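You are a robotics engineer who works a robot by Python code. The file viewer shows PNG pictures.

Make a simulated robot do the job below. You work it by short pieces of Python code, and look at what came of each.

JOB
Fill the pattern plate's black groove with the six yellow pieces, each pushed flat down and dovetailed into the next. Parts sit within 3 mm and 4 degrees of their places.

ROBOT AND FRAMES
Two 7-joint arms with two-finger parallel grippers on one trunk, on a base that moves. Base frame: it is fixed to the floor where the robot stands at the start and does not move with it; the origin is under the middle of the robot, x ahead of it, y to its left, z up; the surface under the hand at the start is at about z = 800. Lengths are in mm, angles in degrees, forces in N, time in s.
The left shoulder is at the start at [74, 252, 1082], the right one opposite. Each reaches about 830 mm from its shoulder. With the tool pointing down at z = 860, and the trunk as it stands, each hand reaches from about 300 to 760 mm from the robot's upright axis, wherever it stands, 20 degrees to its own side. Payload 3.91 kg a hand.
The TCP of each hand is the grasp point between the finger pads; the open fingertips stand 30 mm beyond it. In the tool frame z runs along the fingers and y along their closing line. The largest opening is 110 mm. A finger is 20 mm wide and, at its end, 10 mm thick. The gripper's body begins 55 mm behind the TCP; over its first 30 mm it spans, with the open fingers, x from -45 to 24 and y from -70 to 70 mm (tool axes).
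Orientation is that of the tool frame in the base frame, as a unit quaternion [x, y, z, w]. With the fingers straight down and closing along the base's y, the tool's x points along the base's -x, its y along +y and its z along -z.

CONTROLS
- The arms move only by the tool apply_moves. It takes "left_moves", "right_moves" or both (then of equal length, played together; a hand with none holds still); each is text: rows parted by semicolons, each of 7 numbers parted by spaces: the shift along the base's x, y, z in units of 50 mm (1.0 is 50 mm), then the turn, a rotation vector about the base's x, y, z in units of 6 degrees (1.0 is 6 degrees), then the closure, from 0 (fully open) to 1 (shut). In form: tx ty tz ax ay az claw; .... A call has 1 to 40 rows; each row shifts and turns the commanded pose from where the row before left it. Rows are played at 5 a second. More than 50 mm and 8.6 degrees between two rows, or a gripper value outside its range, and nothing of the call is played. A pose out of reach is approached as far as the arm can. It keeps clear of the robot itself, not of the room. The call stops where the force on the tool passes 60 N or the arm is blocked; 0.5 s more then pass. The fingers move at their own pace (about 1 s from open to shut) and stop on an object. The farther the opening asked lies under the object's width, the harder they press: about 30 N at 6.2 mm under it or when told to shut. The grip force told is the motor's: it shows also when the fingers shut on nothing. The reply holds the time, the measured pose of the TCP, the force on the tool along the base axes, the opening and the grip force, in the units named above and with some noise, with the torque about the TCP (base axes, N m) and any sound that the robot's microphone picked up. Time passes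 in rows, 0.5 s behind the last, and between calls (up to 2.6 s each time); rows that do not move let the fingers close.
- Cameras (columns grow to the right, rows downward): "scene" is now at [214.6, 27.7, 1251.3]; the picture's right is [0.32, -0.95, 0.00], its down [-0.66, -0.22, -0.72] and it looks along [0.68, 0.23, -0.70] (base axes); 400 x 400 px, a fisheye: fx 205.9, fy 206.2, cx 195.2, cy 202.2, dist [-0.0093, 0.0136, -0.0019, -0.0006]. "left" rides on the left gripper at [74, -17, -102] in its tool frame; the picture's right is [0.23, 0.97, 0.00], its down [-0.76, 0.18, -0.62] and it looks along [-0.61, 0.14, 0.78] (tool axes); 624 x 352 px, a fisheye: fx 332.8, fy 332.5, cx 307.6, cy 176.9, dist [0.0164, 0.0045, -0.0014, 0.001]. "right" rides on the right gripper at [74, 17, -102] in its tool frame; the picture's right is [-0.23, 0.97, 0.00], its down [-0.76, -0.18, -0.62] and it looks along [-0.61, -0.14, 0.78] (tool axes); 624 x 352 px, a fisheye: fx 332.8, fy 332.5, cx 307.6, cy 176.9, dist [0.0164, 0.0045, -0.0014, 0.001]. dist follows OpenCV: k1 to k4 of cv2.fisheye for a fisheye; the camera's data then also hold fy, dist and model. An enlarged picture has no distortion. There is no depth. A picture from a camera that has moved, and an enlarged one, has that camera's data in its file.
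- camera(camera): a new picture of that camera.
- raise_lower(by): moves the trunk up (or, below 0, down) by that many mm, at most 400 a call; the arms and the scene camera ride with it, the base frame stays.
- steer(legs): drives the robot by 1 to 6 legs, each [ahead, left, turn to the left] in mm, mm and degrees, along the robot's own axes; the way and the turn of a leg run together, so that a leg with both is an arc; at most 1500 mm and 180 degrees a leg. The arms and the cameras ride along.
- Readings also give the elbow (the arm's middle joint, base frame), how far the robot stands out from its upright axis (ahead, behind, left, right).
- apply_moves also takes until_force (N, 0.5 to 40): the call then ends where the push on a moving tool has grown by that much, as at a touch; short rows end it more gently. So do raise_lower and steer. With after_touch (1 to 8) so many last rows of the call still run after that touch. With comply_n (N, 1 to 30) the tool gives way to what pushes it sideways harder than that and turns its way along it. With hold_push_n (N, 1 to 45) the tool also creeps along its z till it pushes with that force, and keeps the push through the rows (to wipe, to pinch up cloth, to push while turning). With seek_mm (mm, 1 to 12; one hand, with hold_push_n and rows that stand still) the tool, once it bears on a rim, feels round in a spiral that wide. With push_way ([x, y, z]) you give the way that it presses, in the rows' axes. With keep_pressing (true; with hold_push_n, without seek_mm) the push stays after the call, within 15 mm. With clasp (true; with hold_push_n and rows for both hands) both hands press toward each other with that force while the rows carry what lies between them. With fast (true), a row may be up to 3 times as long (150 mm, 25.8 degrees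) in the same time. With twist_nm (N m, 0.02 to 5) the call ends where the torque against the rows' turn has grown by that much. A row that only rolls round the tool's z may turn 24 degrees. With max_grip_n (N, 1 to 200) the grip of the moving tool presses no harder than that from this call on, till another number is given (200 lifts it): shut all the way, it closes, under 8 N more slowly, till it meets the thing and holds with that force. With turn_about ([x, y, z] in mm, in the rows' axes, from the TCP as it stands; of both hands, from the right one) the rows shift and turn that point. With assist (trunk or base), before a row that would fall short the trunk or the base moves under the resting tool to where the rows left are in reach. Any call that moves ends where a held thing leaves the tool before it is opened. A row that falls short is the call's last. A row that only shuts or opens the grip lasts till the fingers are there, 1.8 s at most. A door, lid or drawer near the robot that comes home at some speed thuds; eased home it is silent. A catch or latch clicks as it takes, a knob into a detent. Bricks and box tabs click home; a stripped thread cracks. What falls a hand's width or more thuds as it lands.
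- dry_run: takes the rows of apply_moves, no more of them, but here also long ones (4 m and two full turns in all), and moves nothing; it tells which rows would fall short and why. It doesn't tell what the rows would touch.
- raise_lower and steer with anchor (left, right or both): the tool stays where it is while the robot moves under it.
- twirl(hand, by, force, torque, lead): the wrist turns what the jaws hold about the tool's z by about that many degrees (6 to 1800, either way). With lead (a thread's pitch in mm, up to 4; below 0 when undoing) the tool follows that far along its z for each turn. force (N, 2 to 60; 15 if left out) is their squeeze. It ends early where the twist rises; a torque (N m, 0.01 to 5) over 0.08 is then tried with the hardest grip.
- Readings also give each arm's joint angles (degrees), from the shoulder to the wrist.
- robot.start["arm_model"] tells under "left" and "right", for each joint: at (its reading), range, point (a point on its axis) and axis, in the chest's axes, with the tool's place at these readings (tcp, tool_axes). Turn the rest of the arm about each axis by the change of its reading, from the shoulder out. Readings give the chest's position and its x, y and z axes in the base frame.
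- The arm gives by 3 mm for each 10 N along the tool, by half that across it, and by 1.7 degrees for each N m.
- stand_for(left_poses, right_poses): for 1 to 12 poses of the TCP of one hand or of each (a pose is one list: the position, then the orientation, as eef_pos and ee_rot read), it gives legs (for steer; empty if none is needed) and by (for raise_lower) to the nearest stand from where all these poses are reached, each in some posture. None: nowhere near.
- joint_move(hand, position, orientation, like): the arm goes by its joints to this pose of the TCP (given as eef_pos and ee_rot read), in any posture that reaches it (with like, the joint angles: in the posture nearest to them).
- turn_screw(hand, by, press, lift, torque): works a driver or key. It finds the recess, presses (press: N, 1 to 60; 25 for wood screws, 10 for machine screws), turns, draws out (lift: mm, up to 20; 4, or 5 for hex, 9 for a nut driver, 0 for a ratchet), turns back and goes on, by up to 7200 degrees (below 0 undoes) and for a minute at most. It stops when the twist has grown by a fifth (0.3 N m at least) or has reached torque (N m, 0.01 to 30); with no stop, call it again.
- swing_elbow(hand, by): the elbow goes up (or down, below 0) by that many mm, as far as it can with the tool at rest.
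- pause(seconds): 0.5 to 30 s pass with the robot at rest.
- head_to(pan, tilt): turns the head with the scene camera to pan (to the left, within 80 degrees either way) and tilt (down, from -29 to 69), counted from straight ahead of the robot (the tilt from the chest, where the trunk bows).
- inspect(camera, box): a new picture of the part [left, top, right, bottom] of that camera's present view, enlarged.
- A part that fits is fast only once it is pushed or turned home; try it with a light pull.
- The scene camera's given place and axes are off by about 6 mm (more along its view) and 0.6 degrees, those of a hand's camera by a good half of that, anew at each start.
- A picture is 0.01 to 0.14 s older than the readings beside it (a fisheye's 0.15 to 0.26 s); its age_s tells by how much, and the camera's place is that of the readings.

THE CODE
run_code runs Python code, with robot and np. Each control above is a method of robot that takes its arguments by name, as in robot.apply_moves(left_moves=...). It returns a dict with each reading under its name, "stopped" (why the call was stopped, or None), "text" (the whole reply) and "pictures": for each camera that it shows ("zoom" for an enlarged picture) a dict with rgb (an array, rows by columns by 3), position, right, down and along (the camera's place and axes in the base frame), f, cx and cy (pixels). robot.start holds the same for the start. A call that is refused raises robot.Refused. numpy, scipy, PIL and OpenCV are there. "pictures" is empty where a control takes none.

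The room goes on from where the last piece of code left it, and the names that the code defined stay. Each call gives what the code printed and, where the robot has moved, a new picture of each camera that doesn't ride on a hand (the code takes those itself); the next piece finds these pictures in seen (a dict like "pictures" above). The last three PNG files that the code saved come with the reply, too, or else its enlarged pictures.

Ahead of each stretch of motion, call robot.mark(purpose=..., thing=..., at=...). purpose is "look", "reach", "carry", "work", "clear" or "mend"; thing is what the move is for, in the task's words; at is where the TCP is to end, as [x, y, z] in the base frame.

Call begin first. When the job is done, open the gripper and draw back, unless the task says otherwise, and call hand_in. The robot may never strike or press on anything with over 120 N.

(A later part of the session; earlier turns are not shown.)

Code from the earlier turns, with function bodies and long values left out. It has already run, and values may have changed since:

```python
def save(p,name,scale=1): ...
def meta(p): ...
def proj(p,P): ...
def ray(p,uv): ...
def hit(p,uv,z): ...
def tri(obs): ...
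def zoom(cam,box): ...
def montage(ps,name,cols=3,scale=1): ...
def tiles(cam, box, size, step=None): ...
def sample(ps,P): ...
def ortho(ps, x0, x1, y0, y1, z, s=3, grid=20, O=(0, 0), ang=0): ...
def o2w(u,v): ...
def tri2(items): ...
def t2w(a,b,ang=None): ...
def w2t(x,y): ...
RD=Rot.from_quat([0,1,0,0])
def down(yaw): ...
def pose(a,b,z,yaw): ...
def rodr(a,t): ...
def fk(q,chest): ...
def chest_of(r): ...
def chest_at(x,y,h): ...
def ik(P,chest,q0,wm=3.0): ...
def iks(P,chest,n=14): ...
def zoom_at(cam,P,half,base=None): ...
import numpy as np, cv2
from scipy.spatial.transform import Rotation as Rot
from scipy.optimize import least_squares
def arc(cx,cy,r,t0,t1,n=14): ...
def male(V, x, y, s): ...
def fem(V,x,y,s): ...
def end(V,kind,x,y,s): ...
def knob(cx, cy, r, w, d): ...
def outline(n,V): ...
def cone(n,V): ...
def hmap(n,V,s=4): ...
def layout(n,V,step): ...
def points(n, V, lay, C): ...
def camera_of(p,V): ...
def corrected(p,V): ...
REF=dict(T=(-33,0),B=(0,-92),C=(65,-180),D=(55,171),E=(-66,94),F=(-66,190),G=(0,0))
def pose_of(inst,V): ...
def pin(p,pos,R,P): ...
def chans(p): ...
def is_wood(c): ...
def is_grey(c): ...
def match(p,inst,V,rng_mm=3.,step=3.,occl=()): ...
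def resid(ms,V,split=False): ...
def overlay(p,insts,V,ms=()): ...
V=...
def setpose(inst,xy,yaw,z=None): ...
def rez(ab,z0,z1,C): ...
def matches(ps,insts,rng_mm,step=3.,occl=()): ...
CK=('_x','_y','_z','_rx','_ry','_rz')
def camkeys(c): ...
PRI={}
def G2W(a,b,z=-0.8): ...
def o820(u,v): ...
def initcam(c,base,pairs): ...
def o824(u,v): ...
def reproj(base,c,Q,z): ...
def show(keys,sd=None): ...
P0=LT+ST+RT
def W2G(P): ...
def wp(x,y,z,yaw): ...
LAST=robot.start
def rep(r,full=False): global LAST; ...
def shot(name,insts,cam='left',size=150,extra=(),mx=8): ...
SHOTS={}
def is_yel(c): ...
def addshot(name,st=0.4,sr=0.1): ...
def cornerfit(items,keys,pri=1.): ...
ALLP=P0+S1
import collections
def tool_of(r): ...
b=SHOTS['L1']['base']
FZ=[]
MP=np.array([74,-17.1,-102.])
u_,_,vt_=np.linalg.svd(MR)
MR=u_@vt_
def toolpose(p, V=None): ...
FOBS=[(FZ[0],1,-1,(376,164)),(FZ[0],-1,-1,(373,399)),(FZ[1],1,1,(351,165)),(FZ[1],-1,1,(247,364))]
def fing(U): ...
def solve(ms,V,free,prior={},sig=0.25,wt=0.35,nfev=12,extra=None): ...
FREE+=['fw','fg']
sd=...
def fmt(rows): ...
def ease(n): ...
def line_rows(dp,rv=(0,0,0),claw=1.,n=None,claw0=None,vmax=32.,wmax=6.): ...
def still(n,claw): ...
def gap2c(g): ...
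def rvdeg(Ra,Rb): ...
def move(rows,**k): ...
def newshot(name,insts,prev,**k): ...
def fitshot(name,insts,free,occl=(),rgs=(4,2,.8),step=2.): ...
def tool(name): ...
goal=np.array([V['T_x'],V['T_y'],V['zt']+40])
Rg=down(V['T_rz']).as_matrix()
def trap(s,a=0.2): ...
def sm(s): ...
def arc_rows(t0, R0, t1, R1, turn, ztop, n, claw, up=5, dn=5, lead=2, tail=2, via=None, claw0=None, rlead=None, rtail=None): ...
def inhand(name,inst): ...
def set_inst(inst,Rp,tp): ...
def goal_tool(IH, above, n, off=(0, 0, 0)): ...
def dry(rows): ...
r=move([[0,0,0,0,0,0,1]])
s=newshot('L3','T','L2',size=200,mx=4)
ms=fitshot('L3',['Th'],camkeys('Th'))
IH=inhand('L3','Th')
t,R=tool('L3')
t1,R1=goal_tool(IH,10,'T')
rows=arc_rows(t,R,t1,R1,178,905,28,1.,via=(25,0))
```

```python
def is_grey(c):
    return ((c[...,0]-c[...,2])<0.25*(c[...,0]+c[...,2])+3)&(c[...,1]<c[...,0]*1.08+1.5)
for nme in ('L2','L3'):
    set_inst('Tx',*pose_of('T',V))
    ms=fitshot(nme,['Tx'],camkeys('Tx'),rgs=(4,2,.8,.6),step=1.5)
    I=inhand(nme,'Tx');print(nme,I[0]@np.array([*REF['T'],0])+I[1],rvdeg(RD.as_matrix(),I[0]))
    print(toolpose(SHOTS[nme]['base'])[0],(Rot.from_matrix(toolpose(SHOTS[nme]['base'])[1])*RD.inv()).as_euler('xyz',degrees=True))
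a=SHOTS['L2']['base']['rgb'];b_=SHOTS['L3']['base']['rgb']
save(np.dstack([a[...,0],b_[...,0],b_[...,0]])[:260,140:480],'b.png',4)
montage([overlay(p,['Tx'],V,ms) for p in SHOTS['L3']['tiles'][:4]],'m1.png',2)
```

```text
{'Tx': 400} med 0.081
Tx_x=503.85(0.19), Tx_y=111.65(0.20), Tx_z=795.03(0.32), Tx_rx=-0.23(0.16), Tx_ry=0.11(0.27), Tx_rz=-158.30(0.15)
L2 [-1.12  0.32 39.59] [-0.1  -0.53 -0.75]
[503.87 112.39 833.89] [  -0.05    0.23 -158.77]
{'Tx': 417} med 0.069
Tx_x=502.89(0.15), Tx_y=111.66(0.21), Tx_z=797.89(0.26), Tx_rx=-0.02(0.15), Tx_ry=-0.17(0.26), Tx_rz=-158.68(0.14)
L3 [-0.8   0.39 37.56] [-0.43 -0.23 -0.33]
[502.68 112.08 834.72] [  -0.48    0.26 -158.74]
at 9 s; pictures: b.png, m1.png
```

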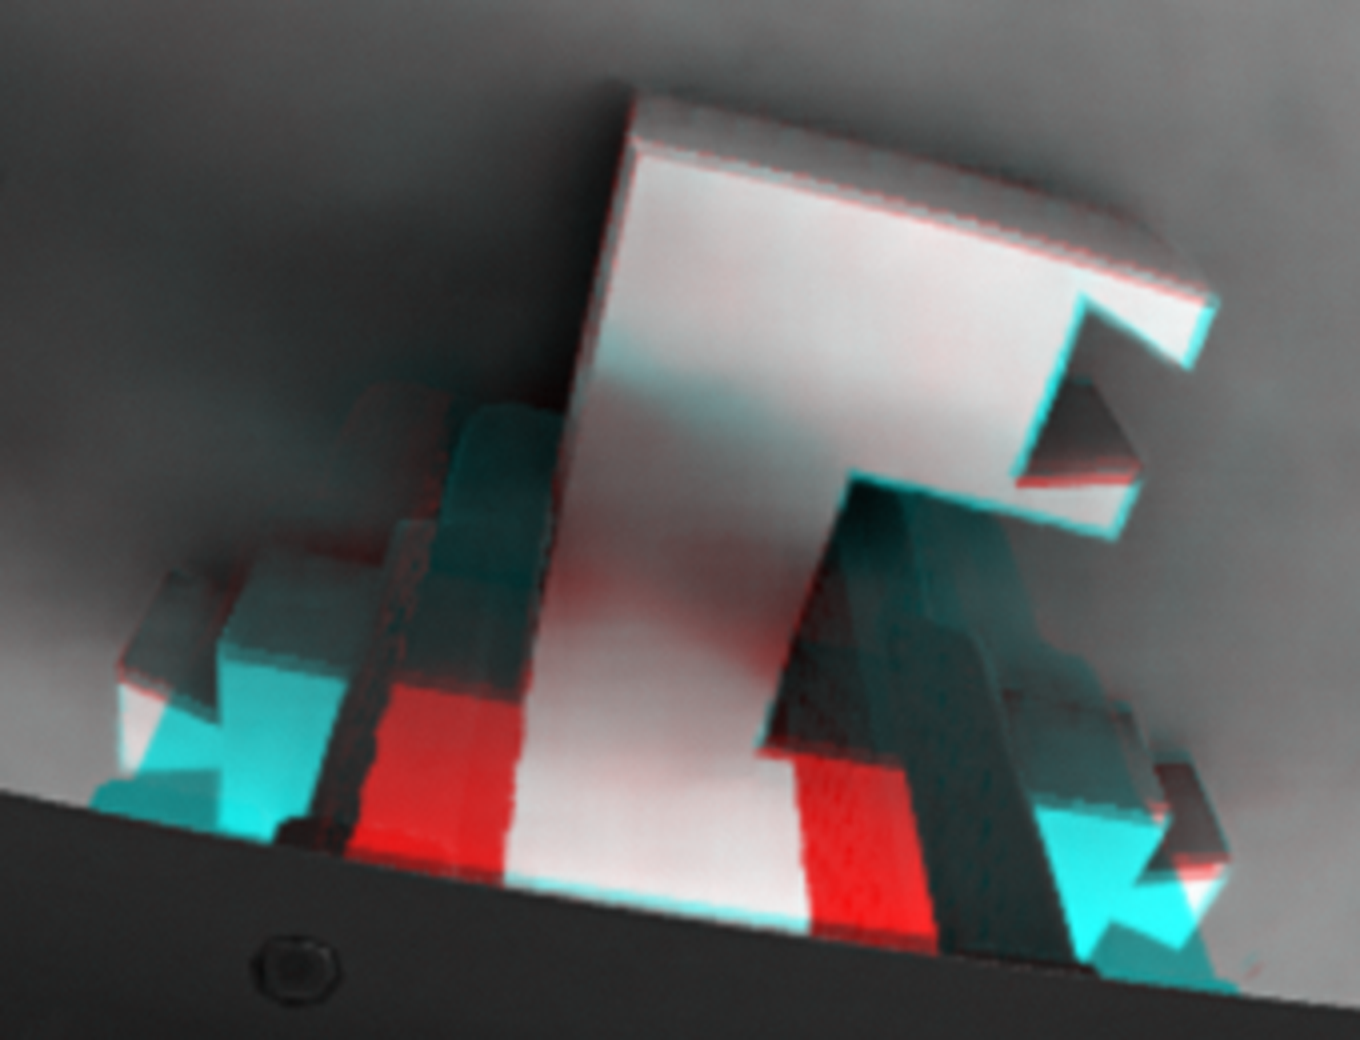

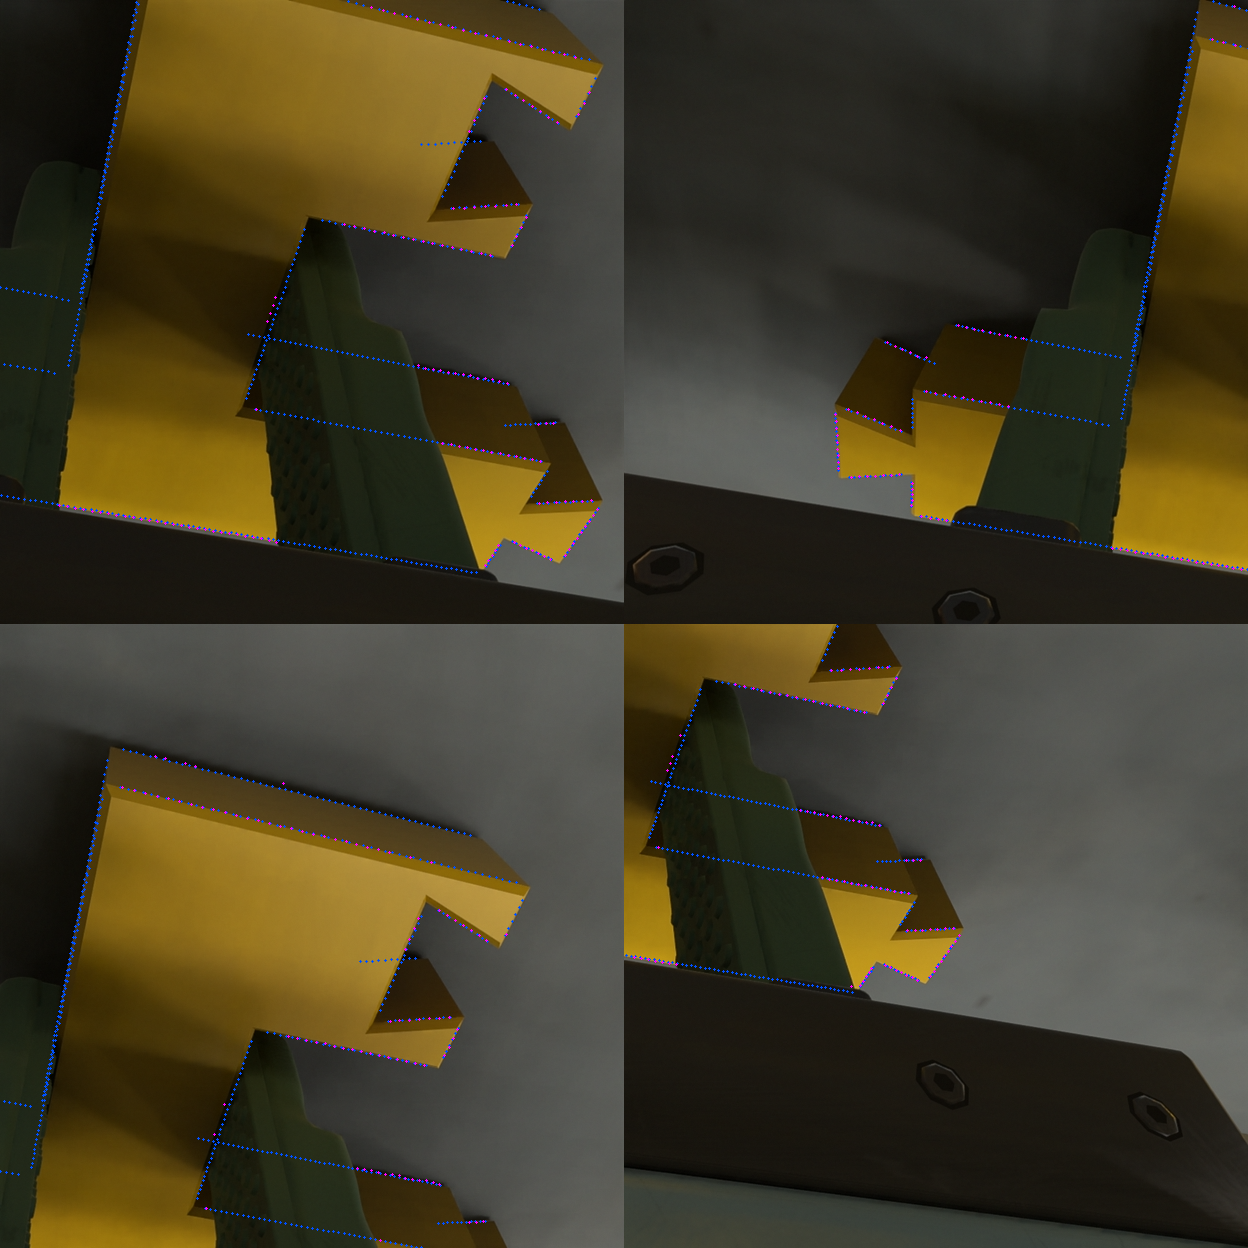

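```python
IH=inhand('L3','Tx');t,R=tool('L3');t1,R1=goal_tool(IH,12,'T')
robot.mark(purpose="carry",thing="yellow T piece",at=list(map(float,goal_tool(IH,-7,'T')[0])))
rows=arc_rows(t,R,t1,R1,178,905,28,1.,via=(25,0))
r=move(rows+still(2,1.));print(r['left_elbow'],r['chest position'])
def held_shot(name,inst,others,**k):
    addshot(name,2.,.5)
    base=robot.camera(camera='left')['pictures']['left'];t,R=toolpose(base)
    set_inst(inst,R@IH[0],t+R@IH[1])
    return shot(name,[inst]+list(others),**k)
s=held_shot('L4','Th',['G'],size=190,mx=6)
save(SHOTS['L4']['base'],'b.png',2);montage([overlay(p,['Th','G'],V) for p in s],'m1.png',3,.8)
```

```text
turn 178.0 maxstep 23.1 mm 8.4 deg
t 15.3 pos [385.5, 460.0, 867.9] rpy [-0.41  0.3  19.11] F [0.1, 0.0, -1.7] M [-0.04, 0.02, -0.01] gap 28.6 30.6 q [105.7, 90.0, -79.4, 119.2, 88.2, -85.9, 48.3] stopped None
   > left_mean force: [-0.03, 0.24, -0.94]
   > left joints allow a turn about the tool's z of: [220.0, -120.0]
[102.0, 584.9, 1079.8] [56.3, 0.0, 1093.5]
at 15 s; pictures: scene, b.png, m1.png
```

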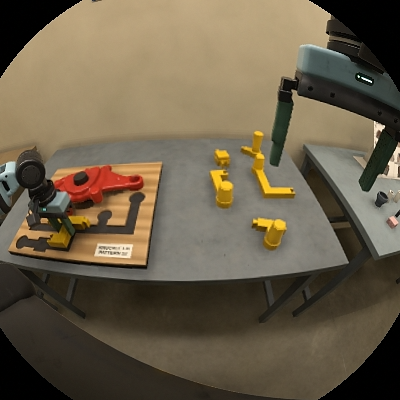

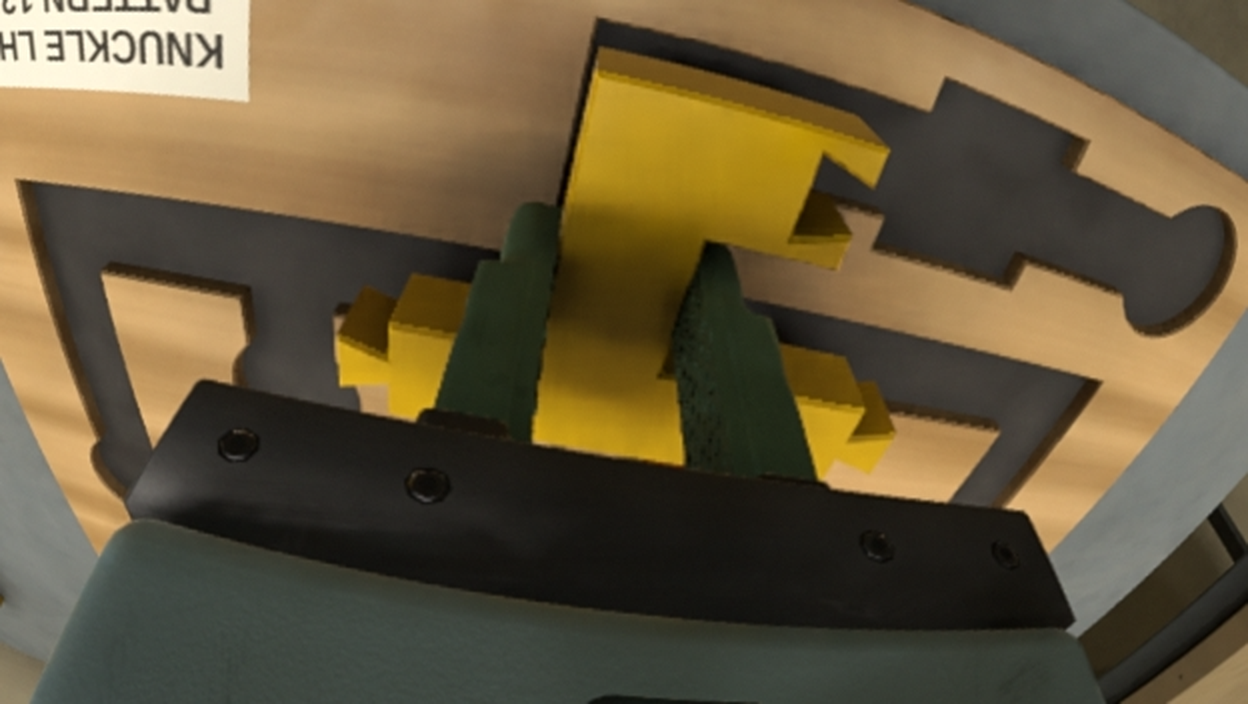

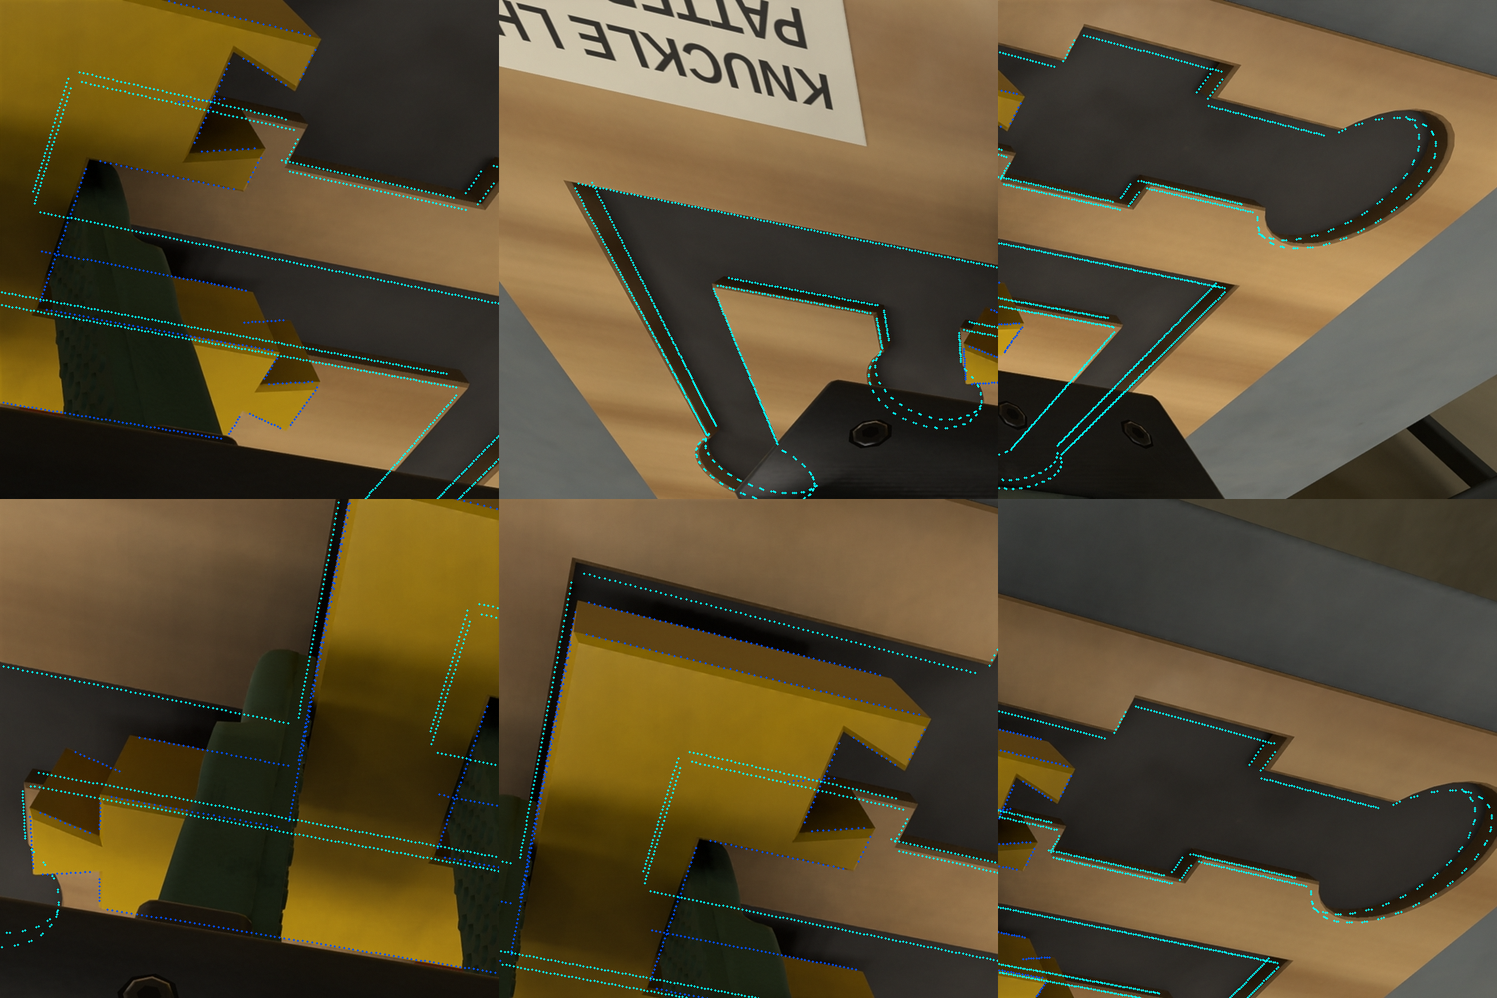

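```python
def scene_shot(name,insts,size=66,mx=6):
    addshot(name,2.,.4);return shot(name,insts,cam='scene',size=size,mx=mx)
def relG(inst):
    Rg,tg=pose_of('G',V);Rp,tp=pose_of(inst,V);ref=np.array([*REF[inst[0]],0.])
    return Rg.T@(Rp@ref+tp-tg)-ref,np.degrees(Rot.from_matrix(Rg.T@Rp).as_rotvec())
ms=fitshot('L4',['G'],camkeys('L4'),occl=['Th'],rgs=(5,2,.8))
t,R=tool('L4');set_inst('Th',R@IH[0],t+R@IH[1])
ms=fitshot('L4',['Th'],camkeys('Th'),rgs=(1,.6),step=1.5);print(relG('Th'))
s=scene_shot('S4',['G','Th']);ms=fitshot('S4',['G'],camkeys('S4'),occl=['Th'])
montage([overlay(p,['Th','G'],V) for p in s],'m1.png',3,1.2)
# whole fit
for k in CK: PRI['L1'+k]=(0,.5 if 'r' in k else 2.);PRI['L3'+k]=PRI['L4'+k]=(0,.15 if 'r' in k else .7);PRI['S4'+k]=(0,.15 if 'r' in k else 1.)
for k in CK: V['L3'+k]=0
V['L3_z']=-1.6;V['L3_x']=1.7
_=fitshot('L3',['T'],camkeys('L3'))
FREE2=FREE+camkeys('L3')+camkeys('L4')+camkeys('S4')+camkeys('Th')
for it in range(2):
    ms=matches(ALLP,'TBCDEF',1,4.,'TBCDEF')+matches(P0,'G',1.,6.)+matches(SHOTS['L3']['tiles'],'T',.7,2.)+matches(SHOTS['L4']['tiles']+SHOTS['S4']['tiles'],['G'],.9,4.,['Th'])+matches(SHOTS['L4']['tiles']+SHOTS['S4']['tiles'],['Th'],.9,2.)
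    sd=solve(ms,V,FREE2,PRI,nfev=10,extra=fing)
r=resid(ms,V);print(len(r),np.median(abs(r)));show(sd,sd);print(fing(V));print(relG('Th'))
```

```text
{'G': 1379} med 0.083
L4_x=1.11(0.18), L4_y=0.79(0.20), L4_z=-0.64(0.16), L4_rx=-0.00(0.04), L4_ry=-0.13(0.06), L4_rz=-0.39(0.02)
{'Th': 455} med 0.058
Th_x=388.20(0.10), Th_y=462.08(0.13), Th_z=829.91(0.18), Th_rx=0.17(0.13), Th_ry=-0.10(0.20), Th_rz=19.01(0.12)
(array([ 2.91,  0.59, 11.19]), array([ 0.13, -0.15, -0.3 ]))
{'G': 1925} med 0.072
S4_x=-0.55(0.46), S4_y=0.03(0.36), S4_z=0.04(0.49), S4_rx=0.00(0.04), S4_ry=-0.04(0.04), S4_rz=-0.02(0.03)
{'T': 303} med 0.056
L3_x=1.51(0.29), L3_y=0.20(0.32), L3_z=-1.27(0.30), L3_rx=0.01(0.10), L3_ry=-0.22(0.11), L3_rz=0.00(0.08)
9175 0.08465106471970883
T_x=503.16(0.50), T_y=111.70(0.55), T_rz=201.56(0.11), B_x=616.59(0.79), B_y=-66.92(0.99), B_rz=185.93(0.15), C_x=734.73(1.06), C_y=114.14(0.89), C_rz=207.44(0.12), D_x=809.99(1.03), D_y=-26.94(1.21), D_rz=19.37(0.11), E_x=905.41(1.29), E_y=143.00(0.99), E_rz=121.90(0.26), F_x=1010.66(1.41), F_y=18.41(1.13), F_rz=171.11(0.65), zt=796.87(0.89), H=23.89(0.08), w=14.67(0.04), mn=4.51(0.19), mh=8.57(0.18), ml=13.05(0.13), fn=5.46(0.22), fh=9.47(0.22), fl=12.90(0.17), T0=-49.77(0.18), T1=69.65(0.23), T2=44.79(0.17), B0=-134.76(0.35), B1=-50.53(0.31), C1=-135.90(0.41), D0=71.00(0.52), E0=44.95(0.87), E1=140.16(0.65), F0=140.91(0.54), uE=23.04(0.32), vE=23.73(0.49), hE=39.57(0.39), rD=22.66(0.12), k0B=20.00(0.22), k1B=16.67(0.17), hB=84.35(0.29), k0C=23.09(0.28), k1C=19.60(0.28), hC=74.41(0.43), k0D=19.92(0.37), k1D=16.34(0.49), hD=74.60(0.49), k0F=15.87(0.33), k1F=19.46(0.30), hF=108.43(0.35), G_x=415.99(0.60), G_y=470.78(0.63), G_z=819.87(0.87), G_rz=19.35(0.10), g=0.76(0.03), aL=-65.11(0.13), bB=-92.21(0.21), aB=51.93(0.13), rB=22.67(0.07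), bC=-180.30(0.37), aC=127.82(0.29), rC=25.65(0.08), bD=170.43(0.37), aD=133.90(0.36), bE=95.23(0.26), pE=24.72(0.08), qE=24.63(0.16), bF=190.39(0.42), rF=25.73(0.09), dep=6.93(0.05), scene_x=-0.15(0.69), scene_y=4.72(0.70), scene_z=9.52(0.92), scene_rx=0.13(0.04), scene_ry=0.47(0.07), scene_rz=0.39(0.07), left_x=0.16(0.32), left_y=0.82(0.34), left_z=-3.70(0.71), left_rx=0.40(0.11), left_ry=-0.25(0.10), left_rz=0.09(0.08), right_x=0.43(0.78), right_y=-5.06(0.85), right_z=2.38(0.86), right_rx=0.52(0.05), right_ry=0.09(0.07), right_rz=0.16(0.08), left0_x=-0.51(0.53), left0_y=0.43(0.48), left0_z=0.80(0.53), left0_rx=0.12(0.09), left0_ry=0.05(0.10), left0_rz=-0.17(0.09), L1_x=-0.80(0.83), L1_y=-0.04(0.77), L1_z=0.93(0.68), L1_rx=-0.64(0.16), L1_ry=0.03(0.16), L1_rz=0.42(0.10), fw=9.94(0.11), fg=55.26(0.26), L3_x=0.70(0.60), L3_y=-0.12(0.54), L3_z=-0.40(0.51), L3_rx=-0.00(0.11), L3_ry=-0.09(0.13), L3_rz=0.03(0.11), L4_x=0.76(0.54), L4_y=-0.20(0.56), L4_z=-0.05(0.47), L4_rx=0.07(0.09), L4_ry=-0.10(0.10), L4_rz=-0.24(0.09), S4_x=-0.08(0.51), S4_y=-0.23(0.41), S4_z=0.02(0.55), S4_rx=0.02(0.05), S4_ry=-0.01(0.05), S4_rz=0.01(0.04), Th_x=387.49(0.59), Th_y=461.28(0.64), Th_z=830.82(0.88), Th_rx=0.35(0.12), Th_ry=0.11(0.13), Th_rz=19.22(0.15)
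[-0.47  1.63  0.27 -0.24  0.48 -1.61 -0.44  0.11]
(array([ 2.96,  0.48, 10.95]), array([ 0.37, -0.01, -0.12]))
at 15 s; pictures: m1.png
```

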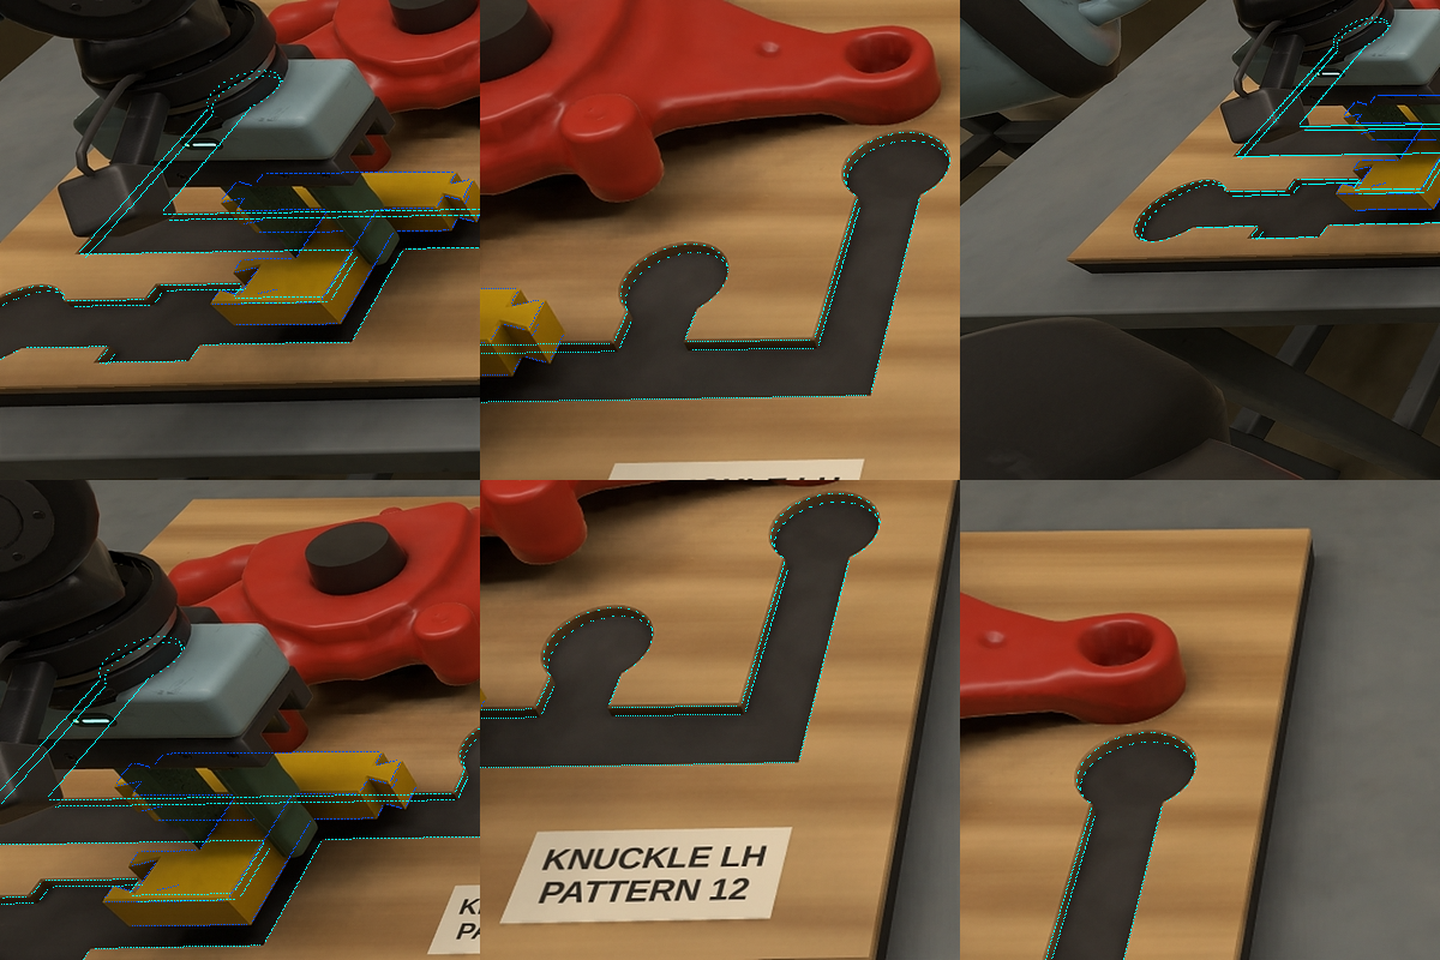

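```python
MS_BASE=ms
def approach(name,inst,above,off=(0,0,0),n=3,st=2,**k):
    global IH
    IH=inhand(name,inst);t,R=tool(name);t1,R1=goal_tool(IH,above,inst[0],off)
    print('delta',t1-t,rvdeg(R,R1))
    return move(line_rows(t1-t,rvdeg(R,R1),1.,n=n)+still(st,1.),**k)
def measure(name,inst,placed=(),scene=True,mx=6,quiet=False):
    held_shot(name,inst,['G']+list(placed),size=190,mx=mx);occ=[inst]+list(placed)
    fitshot(name,['G']+list(placed),camkeys(name),occl=occ,rgs=(5,2,.8),step=3.)
    t,R=tool(name);set_inst(inst,R@IH[0],t+R@IH[1]);tl=list(SHOTS[name]['tiles']);fr=camkeys(name)+camkeys(inst)
    if scene:
        tl+=scene_shot('S'+name,['G',inst],mx=5);fitshot('S'+name,['G']+list(placed),camkeys('S'+name),occl=occ,step=4.);fr+=camkeys('S'+name)
    for rg in (2,.7):
        ms=matches(tl,['G']+list(placed),.8,3.,occ)+matches(tl,[inst],rg,1.5,occ);sd=solve(ms,V,fr,PRI,sig=max(.25,rg/4))
    rs=resid(ms,V,True);d=collections.defaultdict(list)
    for m,x in zip(ms,rs): d[m['p']['cam'],m['inst']]+=list(x)
    print({k:(len(x),round(float(np.median(np.abs(x))),2)) for k,x in d.items()});show(camkeys(inst),sd)
    I=inhand(name,inst);print('in hand',I[0]@np.array([*REF[inst[0]],0])+I[1],Rot.from_matrix(I[0]@RD.as_matrix().T).as_euler('xyz',degrees=True));print('REL',*relG(inst))
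    return ms
r=approach('L4','Th',2.)
ms=measure('L5','Th')
save(SHOTS['L5']['base'],'b.png',2)
```

```text
delta [-2.7  -1.21 -8.95] [-0.35 -0.11  0.12]
t 16.4 pos [382.8, 459.8, 859.1] rpy [-0.98  0.4  19.11] F [0.0, 0.5, -1.4] M [0.04, 0.04, -0.01] gap 28.6 30.1 q [104.7, 90.4, -80.1, 119.4, 87.9, -84.0, 48.1] stopped None
   > left_mean force: [0.04, 0.03, -0.88]
   > left joints allow a turn about the tool's z of: [220.0, -120.0]
{'G': 837} med 0.069
L5_x=1.36(0.21), L5_y=-0.27(0.26), L5_z=-1.08(0.19), L5_rx=0.08(0.05), L5_ry=-0.08(0.07), L5_rz=-0.25(0.03)
{'G': 769} med 0.088
SL5_x=-0.46(0.70), SL5_y=-0.13(0.63), SL5_z=0.12(0.90), SL5_rx=0.01(0.08), SL5_ry=-0.01(0.06), SL5_rz=-0.03(0.05)
{('left', 'G'): (873, 0.07), ('scene', 'G'): (973, 0.08), ('left', 'Th'): (476, 0.05), ('scene', 'Th'): (648, 0.16)}
Th_x=385.15(0.09), Th_y=460.40(0.14), Th_z=821.75(0.15), Th_rx=-0.19(0.10), Th_ry=0.01(0.11), Th_rz=19.22(0.09)
in hand [-0.69  0.26 37.33] [-0.61 -0.19 -0.34]
REL [0.47 0.42 1.88] [-0.18  0.07 -0.13]
at 16 s; pictures: scene, b.png
```

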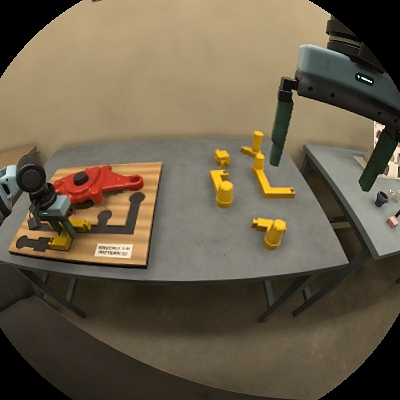

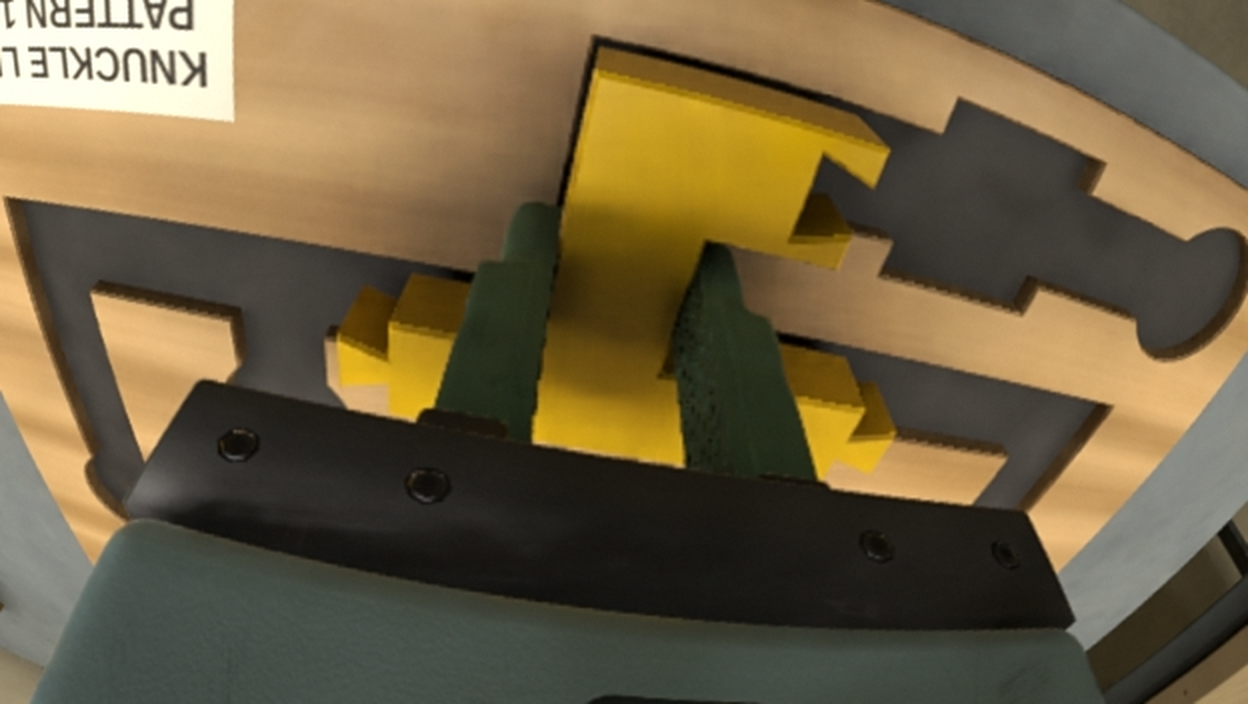

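```python
def insert(name,inst,off=(0,0,0),force=12,extra=4.,step=2.5,first=1.5):
    global IH
    IH=inhand(name,inst);t,R=tool(name);t1,R1=goal_tool(IH,-V['dep'],inst[0],off)
    d=t1-t;rv=rvdeg(R,R1);tot=-d[2]+extra-first;n=int(np.ceil(tot/step))
    rows=[[d[0]/50,d[1]/50,-first/50,*(rv/6),1.]]+[[0,0,-tot/n/50,0,0,0,1.]]*n
    print('delta',d,rv,'seat z reading',LAST['left_eef_pos'][2]+d[2])
    robot.mark(purpose="work",thing=NAMES[inst[0]],at=list(map(float,t1)))
    return move(rows+still(2,1.),until_force=force)
NAMES=dict(T="yellow T piece",B="yellow piece with the short riser branch",C="yellow corner piece with the wide riser",D="long yellow corner piece",E="yellow block piece",F="yellow piece with the tall post")
r=insert('L5','Th')
ms=measure('L6','Th')
save(SHOTS['L6']['base'],'b.png',2);save(zoom_at('scene',G2W(-33,0,10),28),'z.png',2)
```

```text
delta [-0.3  -0.68 -8.81] [ 0.19 -0.01  0.13] seat z reading 850.2872261175249
t 18.5 pos [383.1, 459.4, 852.3] rpy [-0.25 -0.07 19.45] F [0.6, 0.2, -0.2] M [0.02, 0.0, -0.03] gap 28.6 30.0 q [103.7, 90.0, -80.3, 119.6, 86.4, -83.2, 49.3] stopped stopped in row 8 (left hand): the force on the tool changed by as much as was asked; the commanded pose now lies on the row's line, as far along as the tool got
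   > left_mean force: [-1.37, -0.93, 11.24]
   > left joints allow a turn about the tool's z of: [220.0, -120.0]
   > stopped in row 8 (left hand): the force on the tool changed by as much as was asked; the commanded pose now lies on the row's line, as far along as the tool got
{'G': 806} med 0.075
L6_x=0.75(0.24), L6_y=0.62(0.25), L6_z=-0.32(0.21), L6_rx=-0.01(0.05), L6_ry=0.02(0.09), L6_rz=-0.23(0.03)
{'G': 713} med 0.091
SL6_x=-0.20(0.72), SL6_y=0.45(0.61), SL6_z=0.16(0.92), SL6_rx=-0.04(0.08), SL6_ry=0.00(0.06), SL6_rz=-0.04(0.05)
{('left', 'G'): (815, 0.08), ('scene', 'G'): (900, 0.08), ('left', 'Th'): (405, 0.06), ('scene', 'Th'): (785, 0.23)}
Th_x=385.79(0.10), Th_y=459.88(0.16), Th_z=814.39(0.16), Th_rx=0.51(0.10), Th_ry=-0.06(0.13), Th_rz=19.59(0.10)
in hand [-0.72  0.28 37.41] [-0.53 -0.23 -0.28]
REL [ 0.89 -0.28 -5.48] [ 0.46 -0.22  0.24]
at 18 s; pictures: scene, b.png, z.png
```

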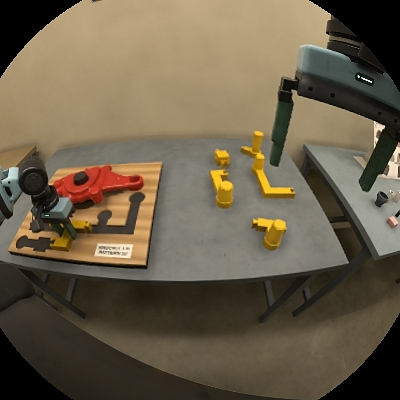

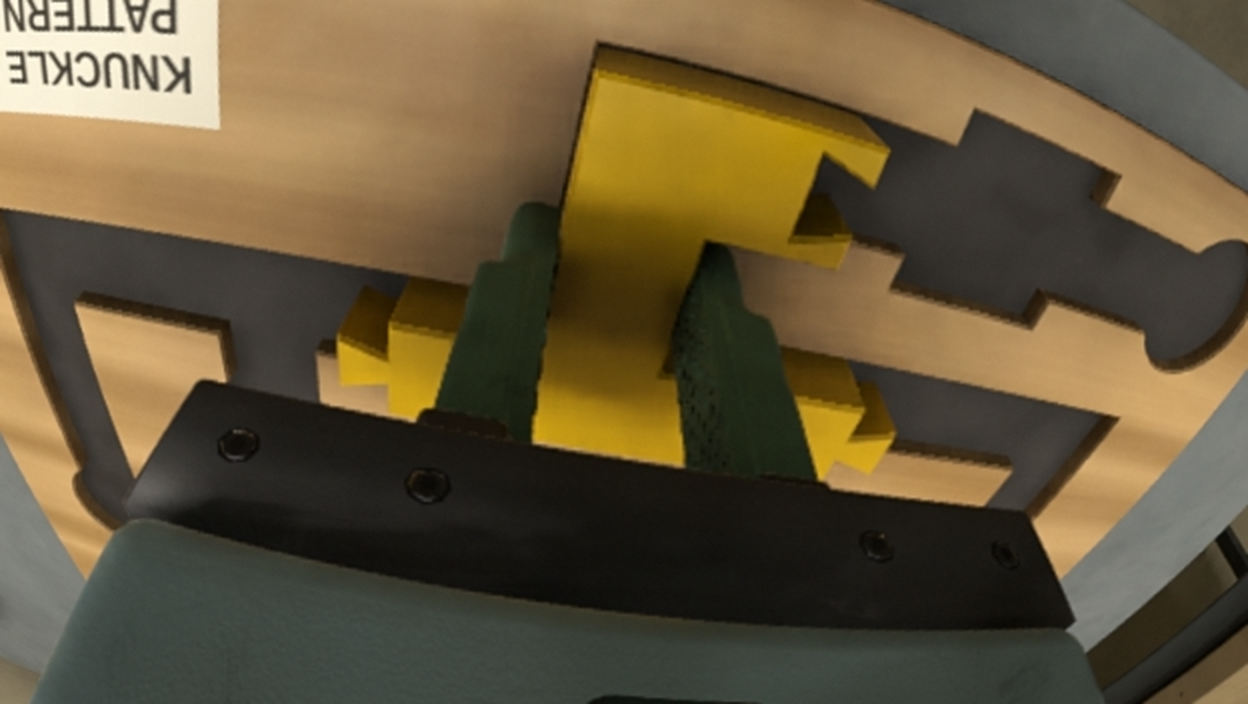

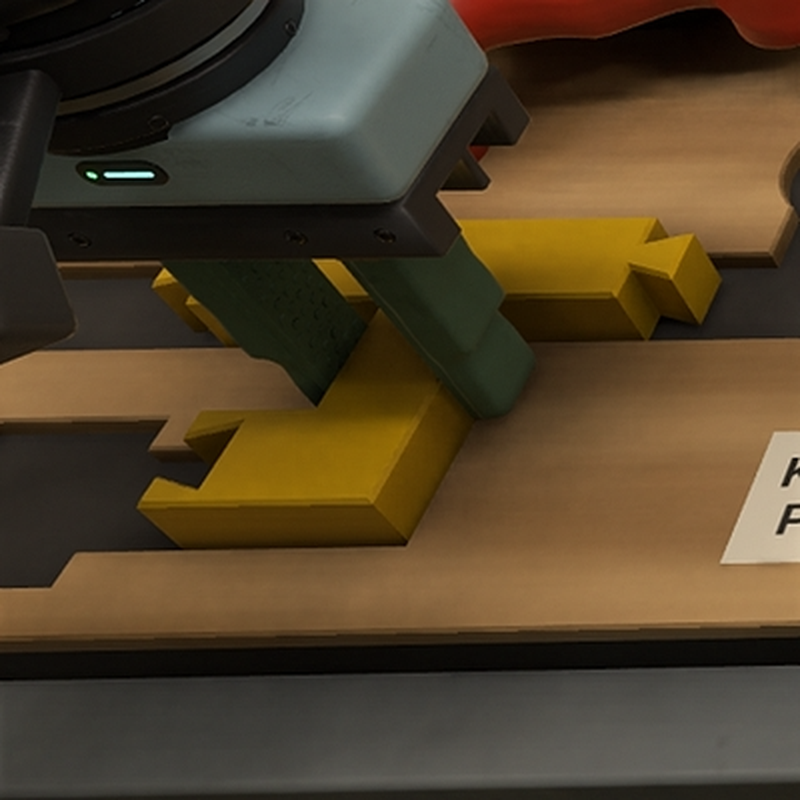

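```python
IH=inhand('L6','Th');t,R=tool('L6');t1,R1=goal_tool(IH,-V['dep']-1.8,'T')
d=t1-t;rv=rvdeg(R,R1);print(d,rv)
r=move(line_rows(d*[.8,.8,1],rv*.7,1.,n=2)+still(2,1.))
robot.mark(purpose="clear",thing=NAMES['T'],at=[383,460,965])
r=move(still(1,gap2c(50)))
def placed_shot(name,insts,free,scene=True,left=True,mx=6,smx=5):
    tl=[];fr=[]
    if left:
        addshot(name,2.,.5);tl+=shot(name,['G']+list(insts),size=190,mx=mx);fitshot(name,['G'],camkeys(name),occl=insts,rgs=(5,2,.8),step=3.);fr+=camkeys(name)
    if scene:
        tl+=scene_shot('S'+name,['G']+list(insts),mx=smx);fitshot('S'+name,['G'],camkeys('S'+name),occl=insts,step=4.);fr+=camkeys('S'+name)
    for i in free: fr+=camkeys(i)
    for rg in (2,.7):
        ms=matches(tl,['G'],.8,3.,insts)+matches(tl,insts,rg,2.,insts);sd=solve(ms,V,fr,PRI,sig=max(.25,rg/4))
    rs=resid(ms,V,True);d=collections.defaultdict(list)
    for m,x in zip(ms,rs): d[m['p']['cam'],m['inst']]+=list(x)
    print({k:(len(x),round(float(np.median(np.abs(x))),2)) for k,x in d.items()})
    for i in free: print('REL',i,*relG(i),np.array([sd[k] for k in camkeys(i)]))
    return ms
def put_nominal(inst):
    Rg,tg=pose_of('G',V);set_inst(inst,Rg,tg-[0,0,V['dep']])
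put_nominal('Tp');ms=placed_shot('L7',['Tp'],['Tp'])
CH1=chest_at(200,-75,0)
RB,tB=pose_of('B',V);gB=RB@np.array([30,V['bB'],0])+tB
q=np.array([115,30,-90,99,85,-90,0.])
for nm,xy,z,yw in [('Bpick',gB,838,V['B_rz']-90),('Bplace',G2W(30,V['bB']),853,V['G_rz']-90),('Cpick',(V['C_x'],V['C_y']),838,V['C_rz']),('Cplace',G2W(*REF['C']),853,V['G_rz']),('Dpick',(V['D_x'],V['D_y']),838,V['D_rz']),('Dplace',G2W(*REF['D']),853,V['G_rz'])]:
    qq,e=ik(wp(xy[0],xy[1],z,yw),CH1,q);print(nm,qq.round(),round(e,1),fk(qq,CH1)[2][3].round())
save(SHOTS['L7']['base'],'b.png',2)
```

```text
[-0.9   0.3  -3.25] [-0.51  0.06 -0.24]
t 19.3 pos [383.0, 459.5, 852.4] rpy [-0.56  0.1  19.45] F [2.4, -1.5, 6.0] M [0.13, -0.01, -0.02] gap 28.6 30.0 q [103.6, 90.2, -80.3, 119.4, 86.8, -82.9, 48.8] stopped None
   > left_mean force: [1.97, -1.95, 6.6]
   > left joints allow a turn about the tool's z of: [220.0, -120.0]
t 20.3 pos [382.9, 459.4, 852.6] rpy [-0.56  0.1  19.45] F [-0.3, 0.5, 0.5] M [0.02, -0.01, 0.02] gap 50.3 0.1 q [103.5, 90.1, -80.2, 119.5, 86.7, -83.0, 48.9] stopped None
   > left_mean force: [0.19, -0.25, 0.55]
   > left joints allow a turn about the tool's z of: [220.0, -120.0]
{'G': 808} med 0.076
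L7_x=1.16(0.24), L7_y=1.47(0.25), L7_z=0.71(0.21), L7_rx=0.06(0.05), L7_ry=-0.00(0.09), L7_rz=-0.24(0.03)
{'G': 802} med 0.088
SL7_x=-0.54(0.66), SL7_y=0.46(0.59), SL7_z=0.47(0.89), SL7_rx=-0.05(0.07), SL7_ry=-0.02(0.06), SL7_rz=-0.04(0.05)
{('left', 'G'): (814, 0.08), ('scene', 'G'): (1012, 0.09), ('left', 'Tp'): (243, 0.06), ('scene', 'Tp'): (516, 0.24)}
REL Tp [ 0.66 -0.52 -7.08] [ 0.26 -0.04  0.06] [0.13 0.19 0.2  0.15 0.16 0.14]
Bpick [  81.   11.  -60.  112.   58. -115.  172.] 31.8 [537. 216. 880.]
Bplace [ 70. 114. -60. 136.  90. -64. -44.] 0.1 [ 215.  492. 1178.]
Cpick [117.  38. -94.  97.  86. -84. -94.] 0.0 [ 552.  361. 1060.]
Cplace [ 23. 107.  -9. 135.  90. -66.  64.] 0.0 [ 315.  497. 1168.]
Dpick [116.  10. -92.  63.  87. -85.  73.] 0.0 [ 605.  203. 1054.]
Dplace [ 86. 117. -82.  90. 106. -67.  -9.] 0.0 [ 174.  487. 1156.]
at 20 s; pictures: scene, b.png
```

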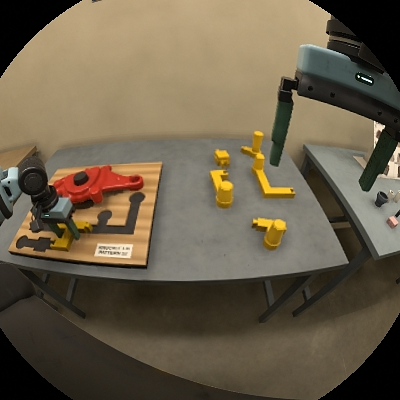

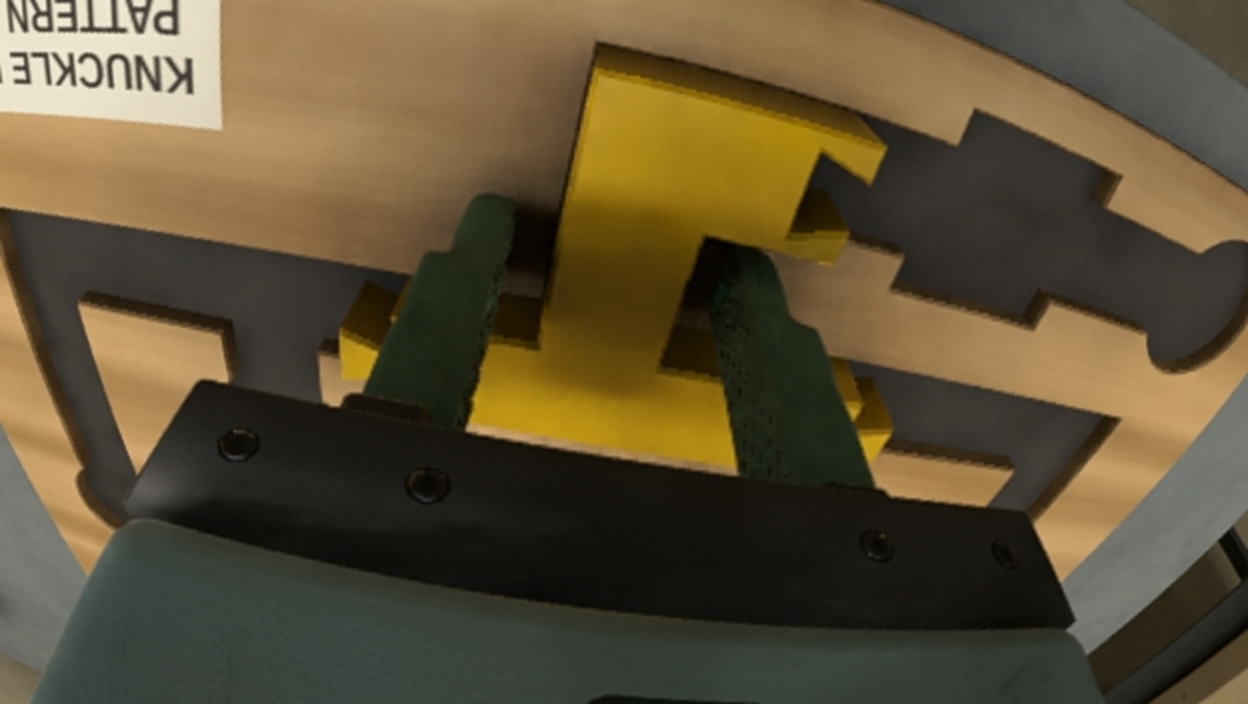

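```python
GRIP=42.
t,R=tool('L7');t1=np.array([gB[0],gB[1],930]);R1=down(V['B_rz']-90).as_matrix()
rows=arc_rows(t,R,t1,R1,77,935,20,0.,up=5,dn=5,lead=2,tail=0,claw0=gap2c(50))+still(2,0.)
rr=line_rows([-30,-230,0],claw=0.,n=12);rr+=still(len(rows)-len(rr),0.)
print(robot.dry_run(left_moves=fmt(rows+[[0,0,-1.85,0,0,0,0]]),right_moves=fmt(rr+still(1,0.)))['text'])
IHb=(R1.T@RB,R1.T@(tB-np.array([gB[0],gB[1],V['zt']+GRIP])))
t2,R2=goal_tool(IHb,25,'B');print(t2)
def coarse(rows,k=3):
    a=np.array(rows);return [[*a[i:i+k,:6].sum(0),a[min(i+k,len(a))-1,6]] for i in range(0,len(a),k)]
rows2=coarse(rows)+[[0,0,-1.85,0,0,0,0]]+coarse(arc_rows(np.array([gB[0],gB[1],V['zt']+GRIP]),R1,t2,R2,-167,905,27,1.))+[[0,0,-.7,0,0,0,1]]
rr2=coarse(rr);rr2+=still(len(rows2)-len(rr2),0.)
print(robot.dry_run(left_moves=fmt(rows2),right_moves=fmt(rr2))['text'])
```

```text
turn 76.8 maxstep 45.0 mm 4.8 deg
every row is in reach
[474.85 393.72 886.87]
turn -166.6 maxstep 29.6 mm 8.2 deg
every row is in reach
at 20 s; pictures: scene
```

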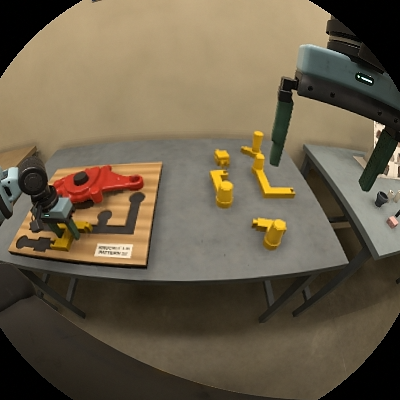

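```python
robot.mark(purpose="reach",thing=NAMES['B'],at=[float(gB[0]),float(gB[1]),V['zt']+GRIP])
r=robot.apply_moves(left_moves=fmt(rows),right_moves=fmt(rr));rep(r);print(r['right_eef_pos'],r['right_elbow'],r['stands out'])
addshot('L8',2.,.5);s=shot('L8','B',size=130,mx=4)
ms=fitshot('L8','B',camkeys('L8'),rgs=(5,2,.8))
t,R=tool('L8');goal=np.array([gB[0],gB[1],V['zt']+GRIP]);print('to go',goal-t,rvdeg(R,R1))
save(SHOTS['L8']['base'],'b.png',2);montage([overlay(p,'B',V,ms) for p in s[:4]],'m1.png',2)
ms=placed_shot('L8',['Tp'],['Tp'],left=False)
p=zoom_at('scene',G2W(-33,0,10),28);p['cam']='scene';p['shot']='SL8';save(overlay(p,['Tp'],V),'z.png',3)
```

```text
t 24.8 pos [582.7, -70.8, 925.7] rpy [-0.39  0.26 96.  ] F [0.6, -0.2, 0.2] M [0.01, -0.03, 0.03] gap 109.9 0.1 q [120.2, -7.8, -80.6, 51.8, 83.3, -96.5, 155.3] stopped None
   > left_mean force: [-0.12, -0.09, -0.05]
   > left joints allow a turn about the tool's z of: [320.0, -20.0]
   > right joints allow a turn about the tool's z of: [290.0, -50.0]
[398.9, -287.9, 1155.6] [245.5, -516.1, 1196.3] [654.0, 307.0, 314.0, 584.0]
{'B': 244} med 0.060
L8_x=-2.31(0.83), L8_y=-1.66(0.81), L8_z=-0.92(0.57), L8_rx=-0.17(0.22), L8_ry=0.13(0.21), L8_rz=-0.26(0.15)
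to go [  6.09   1.14 -86.56] [ 0.46  0.17 -0.01]
{'G': 113} med 0.046
SL8_x=0.37(1.74), SL8_y=0.44(0.72), SL8_z=-0.49(1.75), SL8_rx=0.03(0.12), SL8_ry=0.03(0.19), SL8_rz=-0.01(0.16)
{('scene', 'G'): (147, 0.05)}
REL Tp [ 0.66 -0.52 -7.08] [ 0.26 -0.04  0.06] [100. 100. 100. 100. 100. 100.]
at 25 s; pictures: scene, b.png, m1.png, z.png
```

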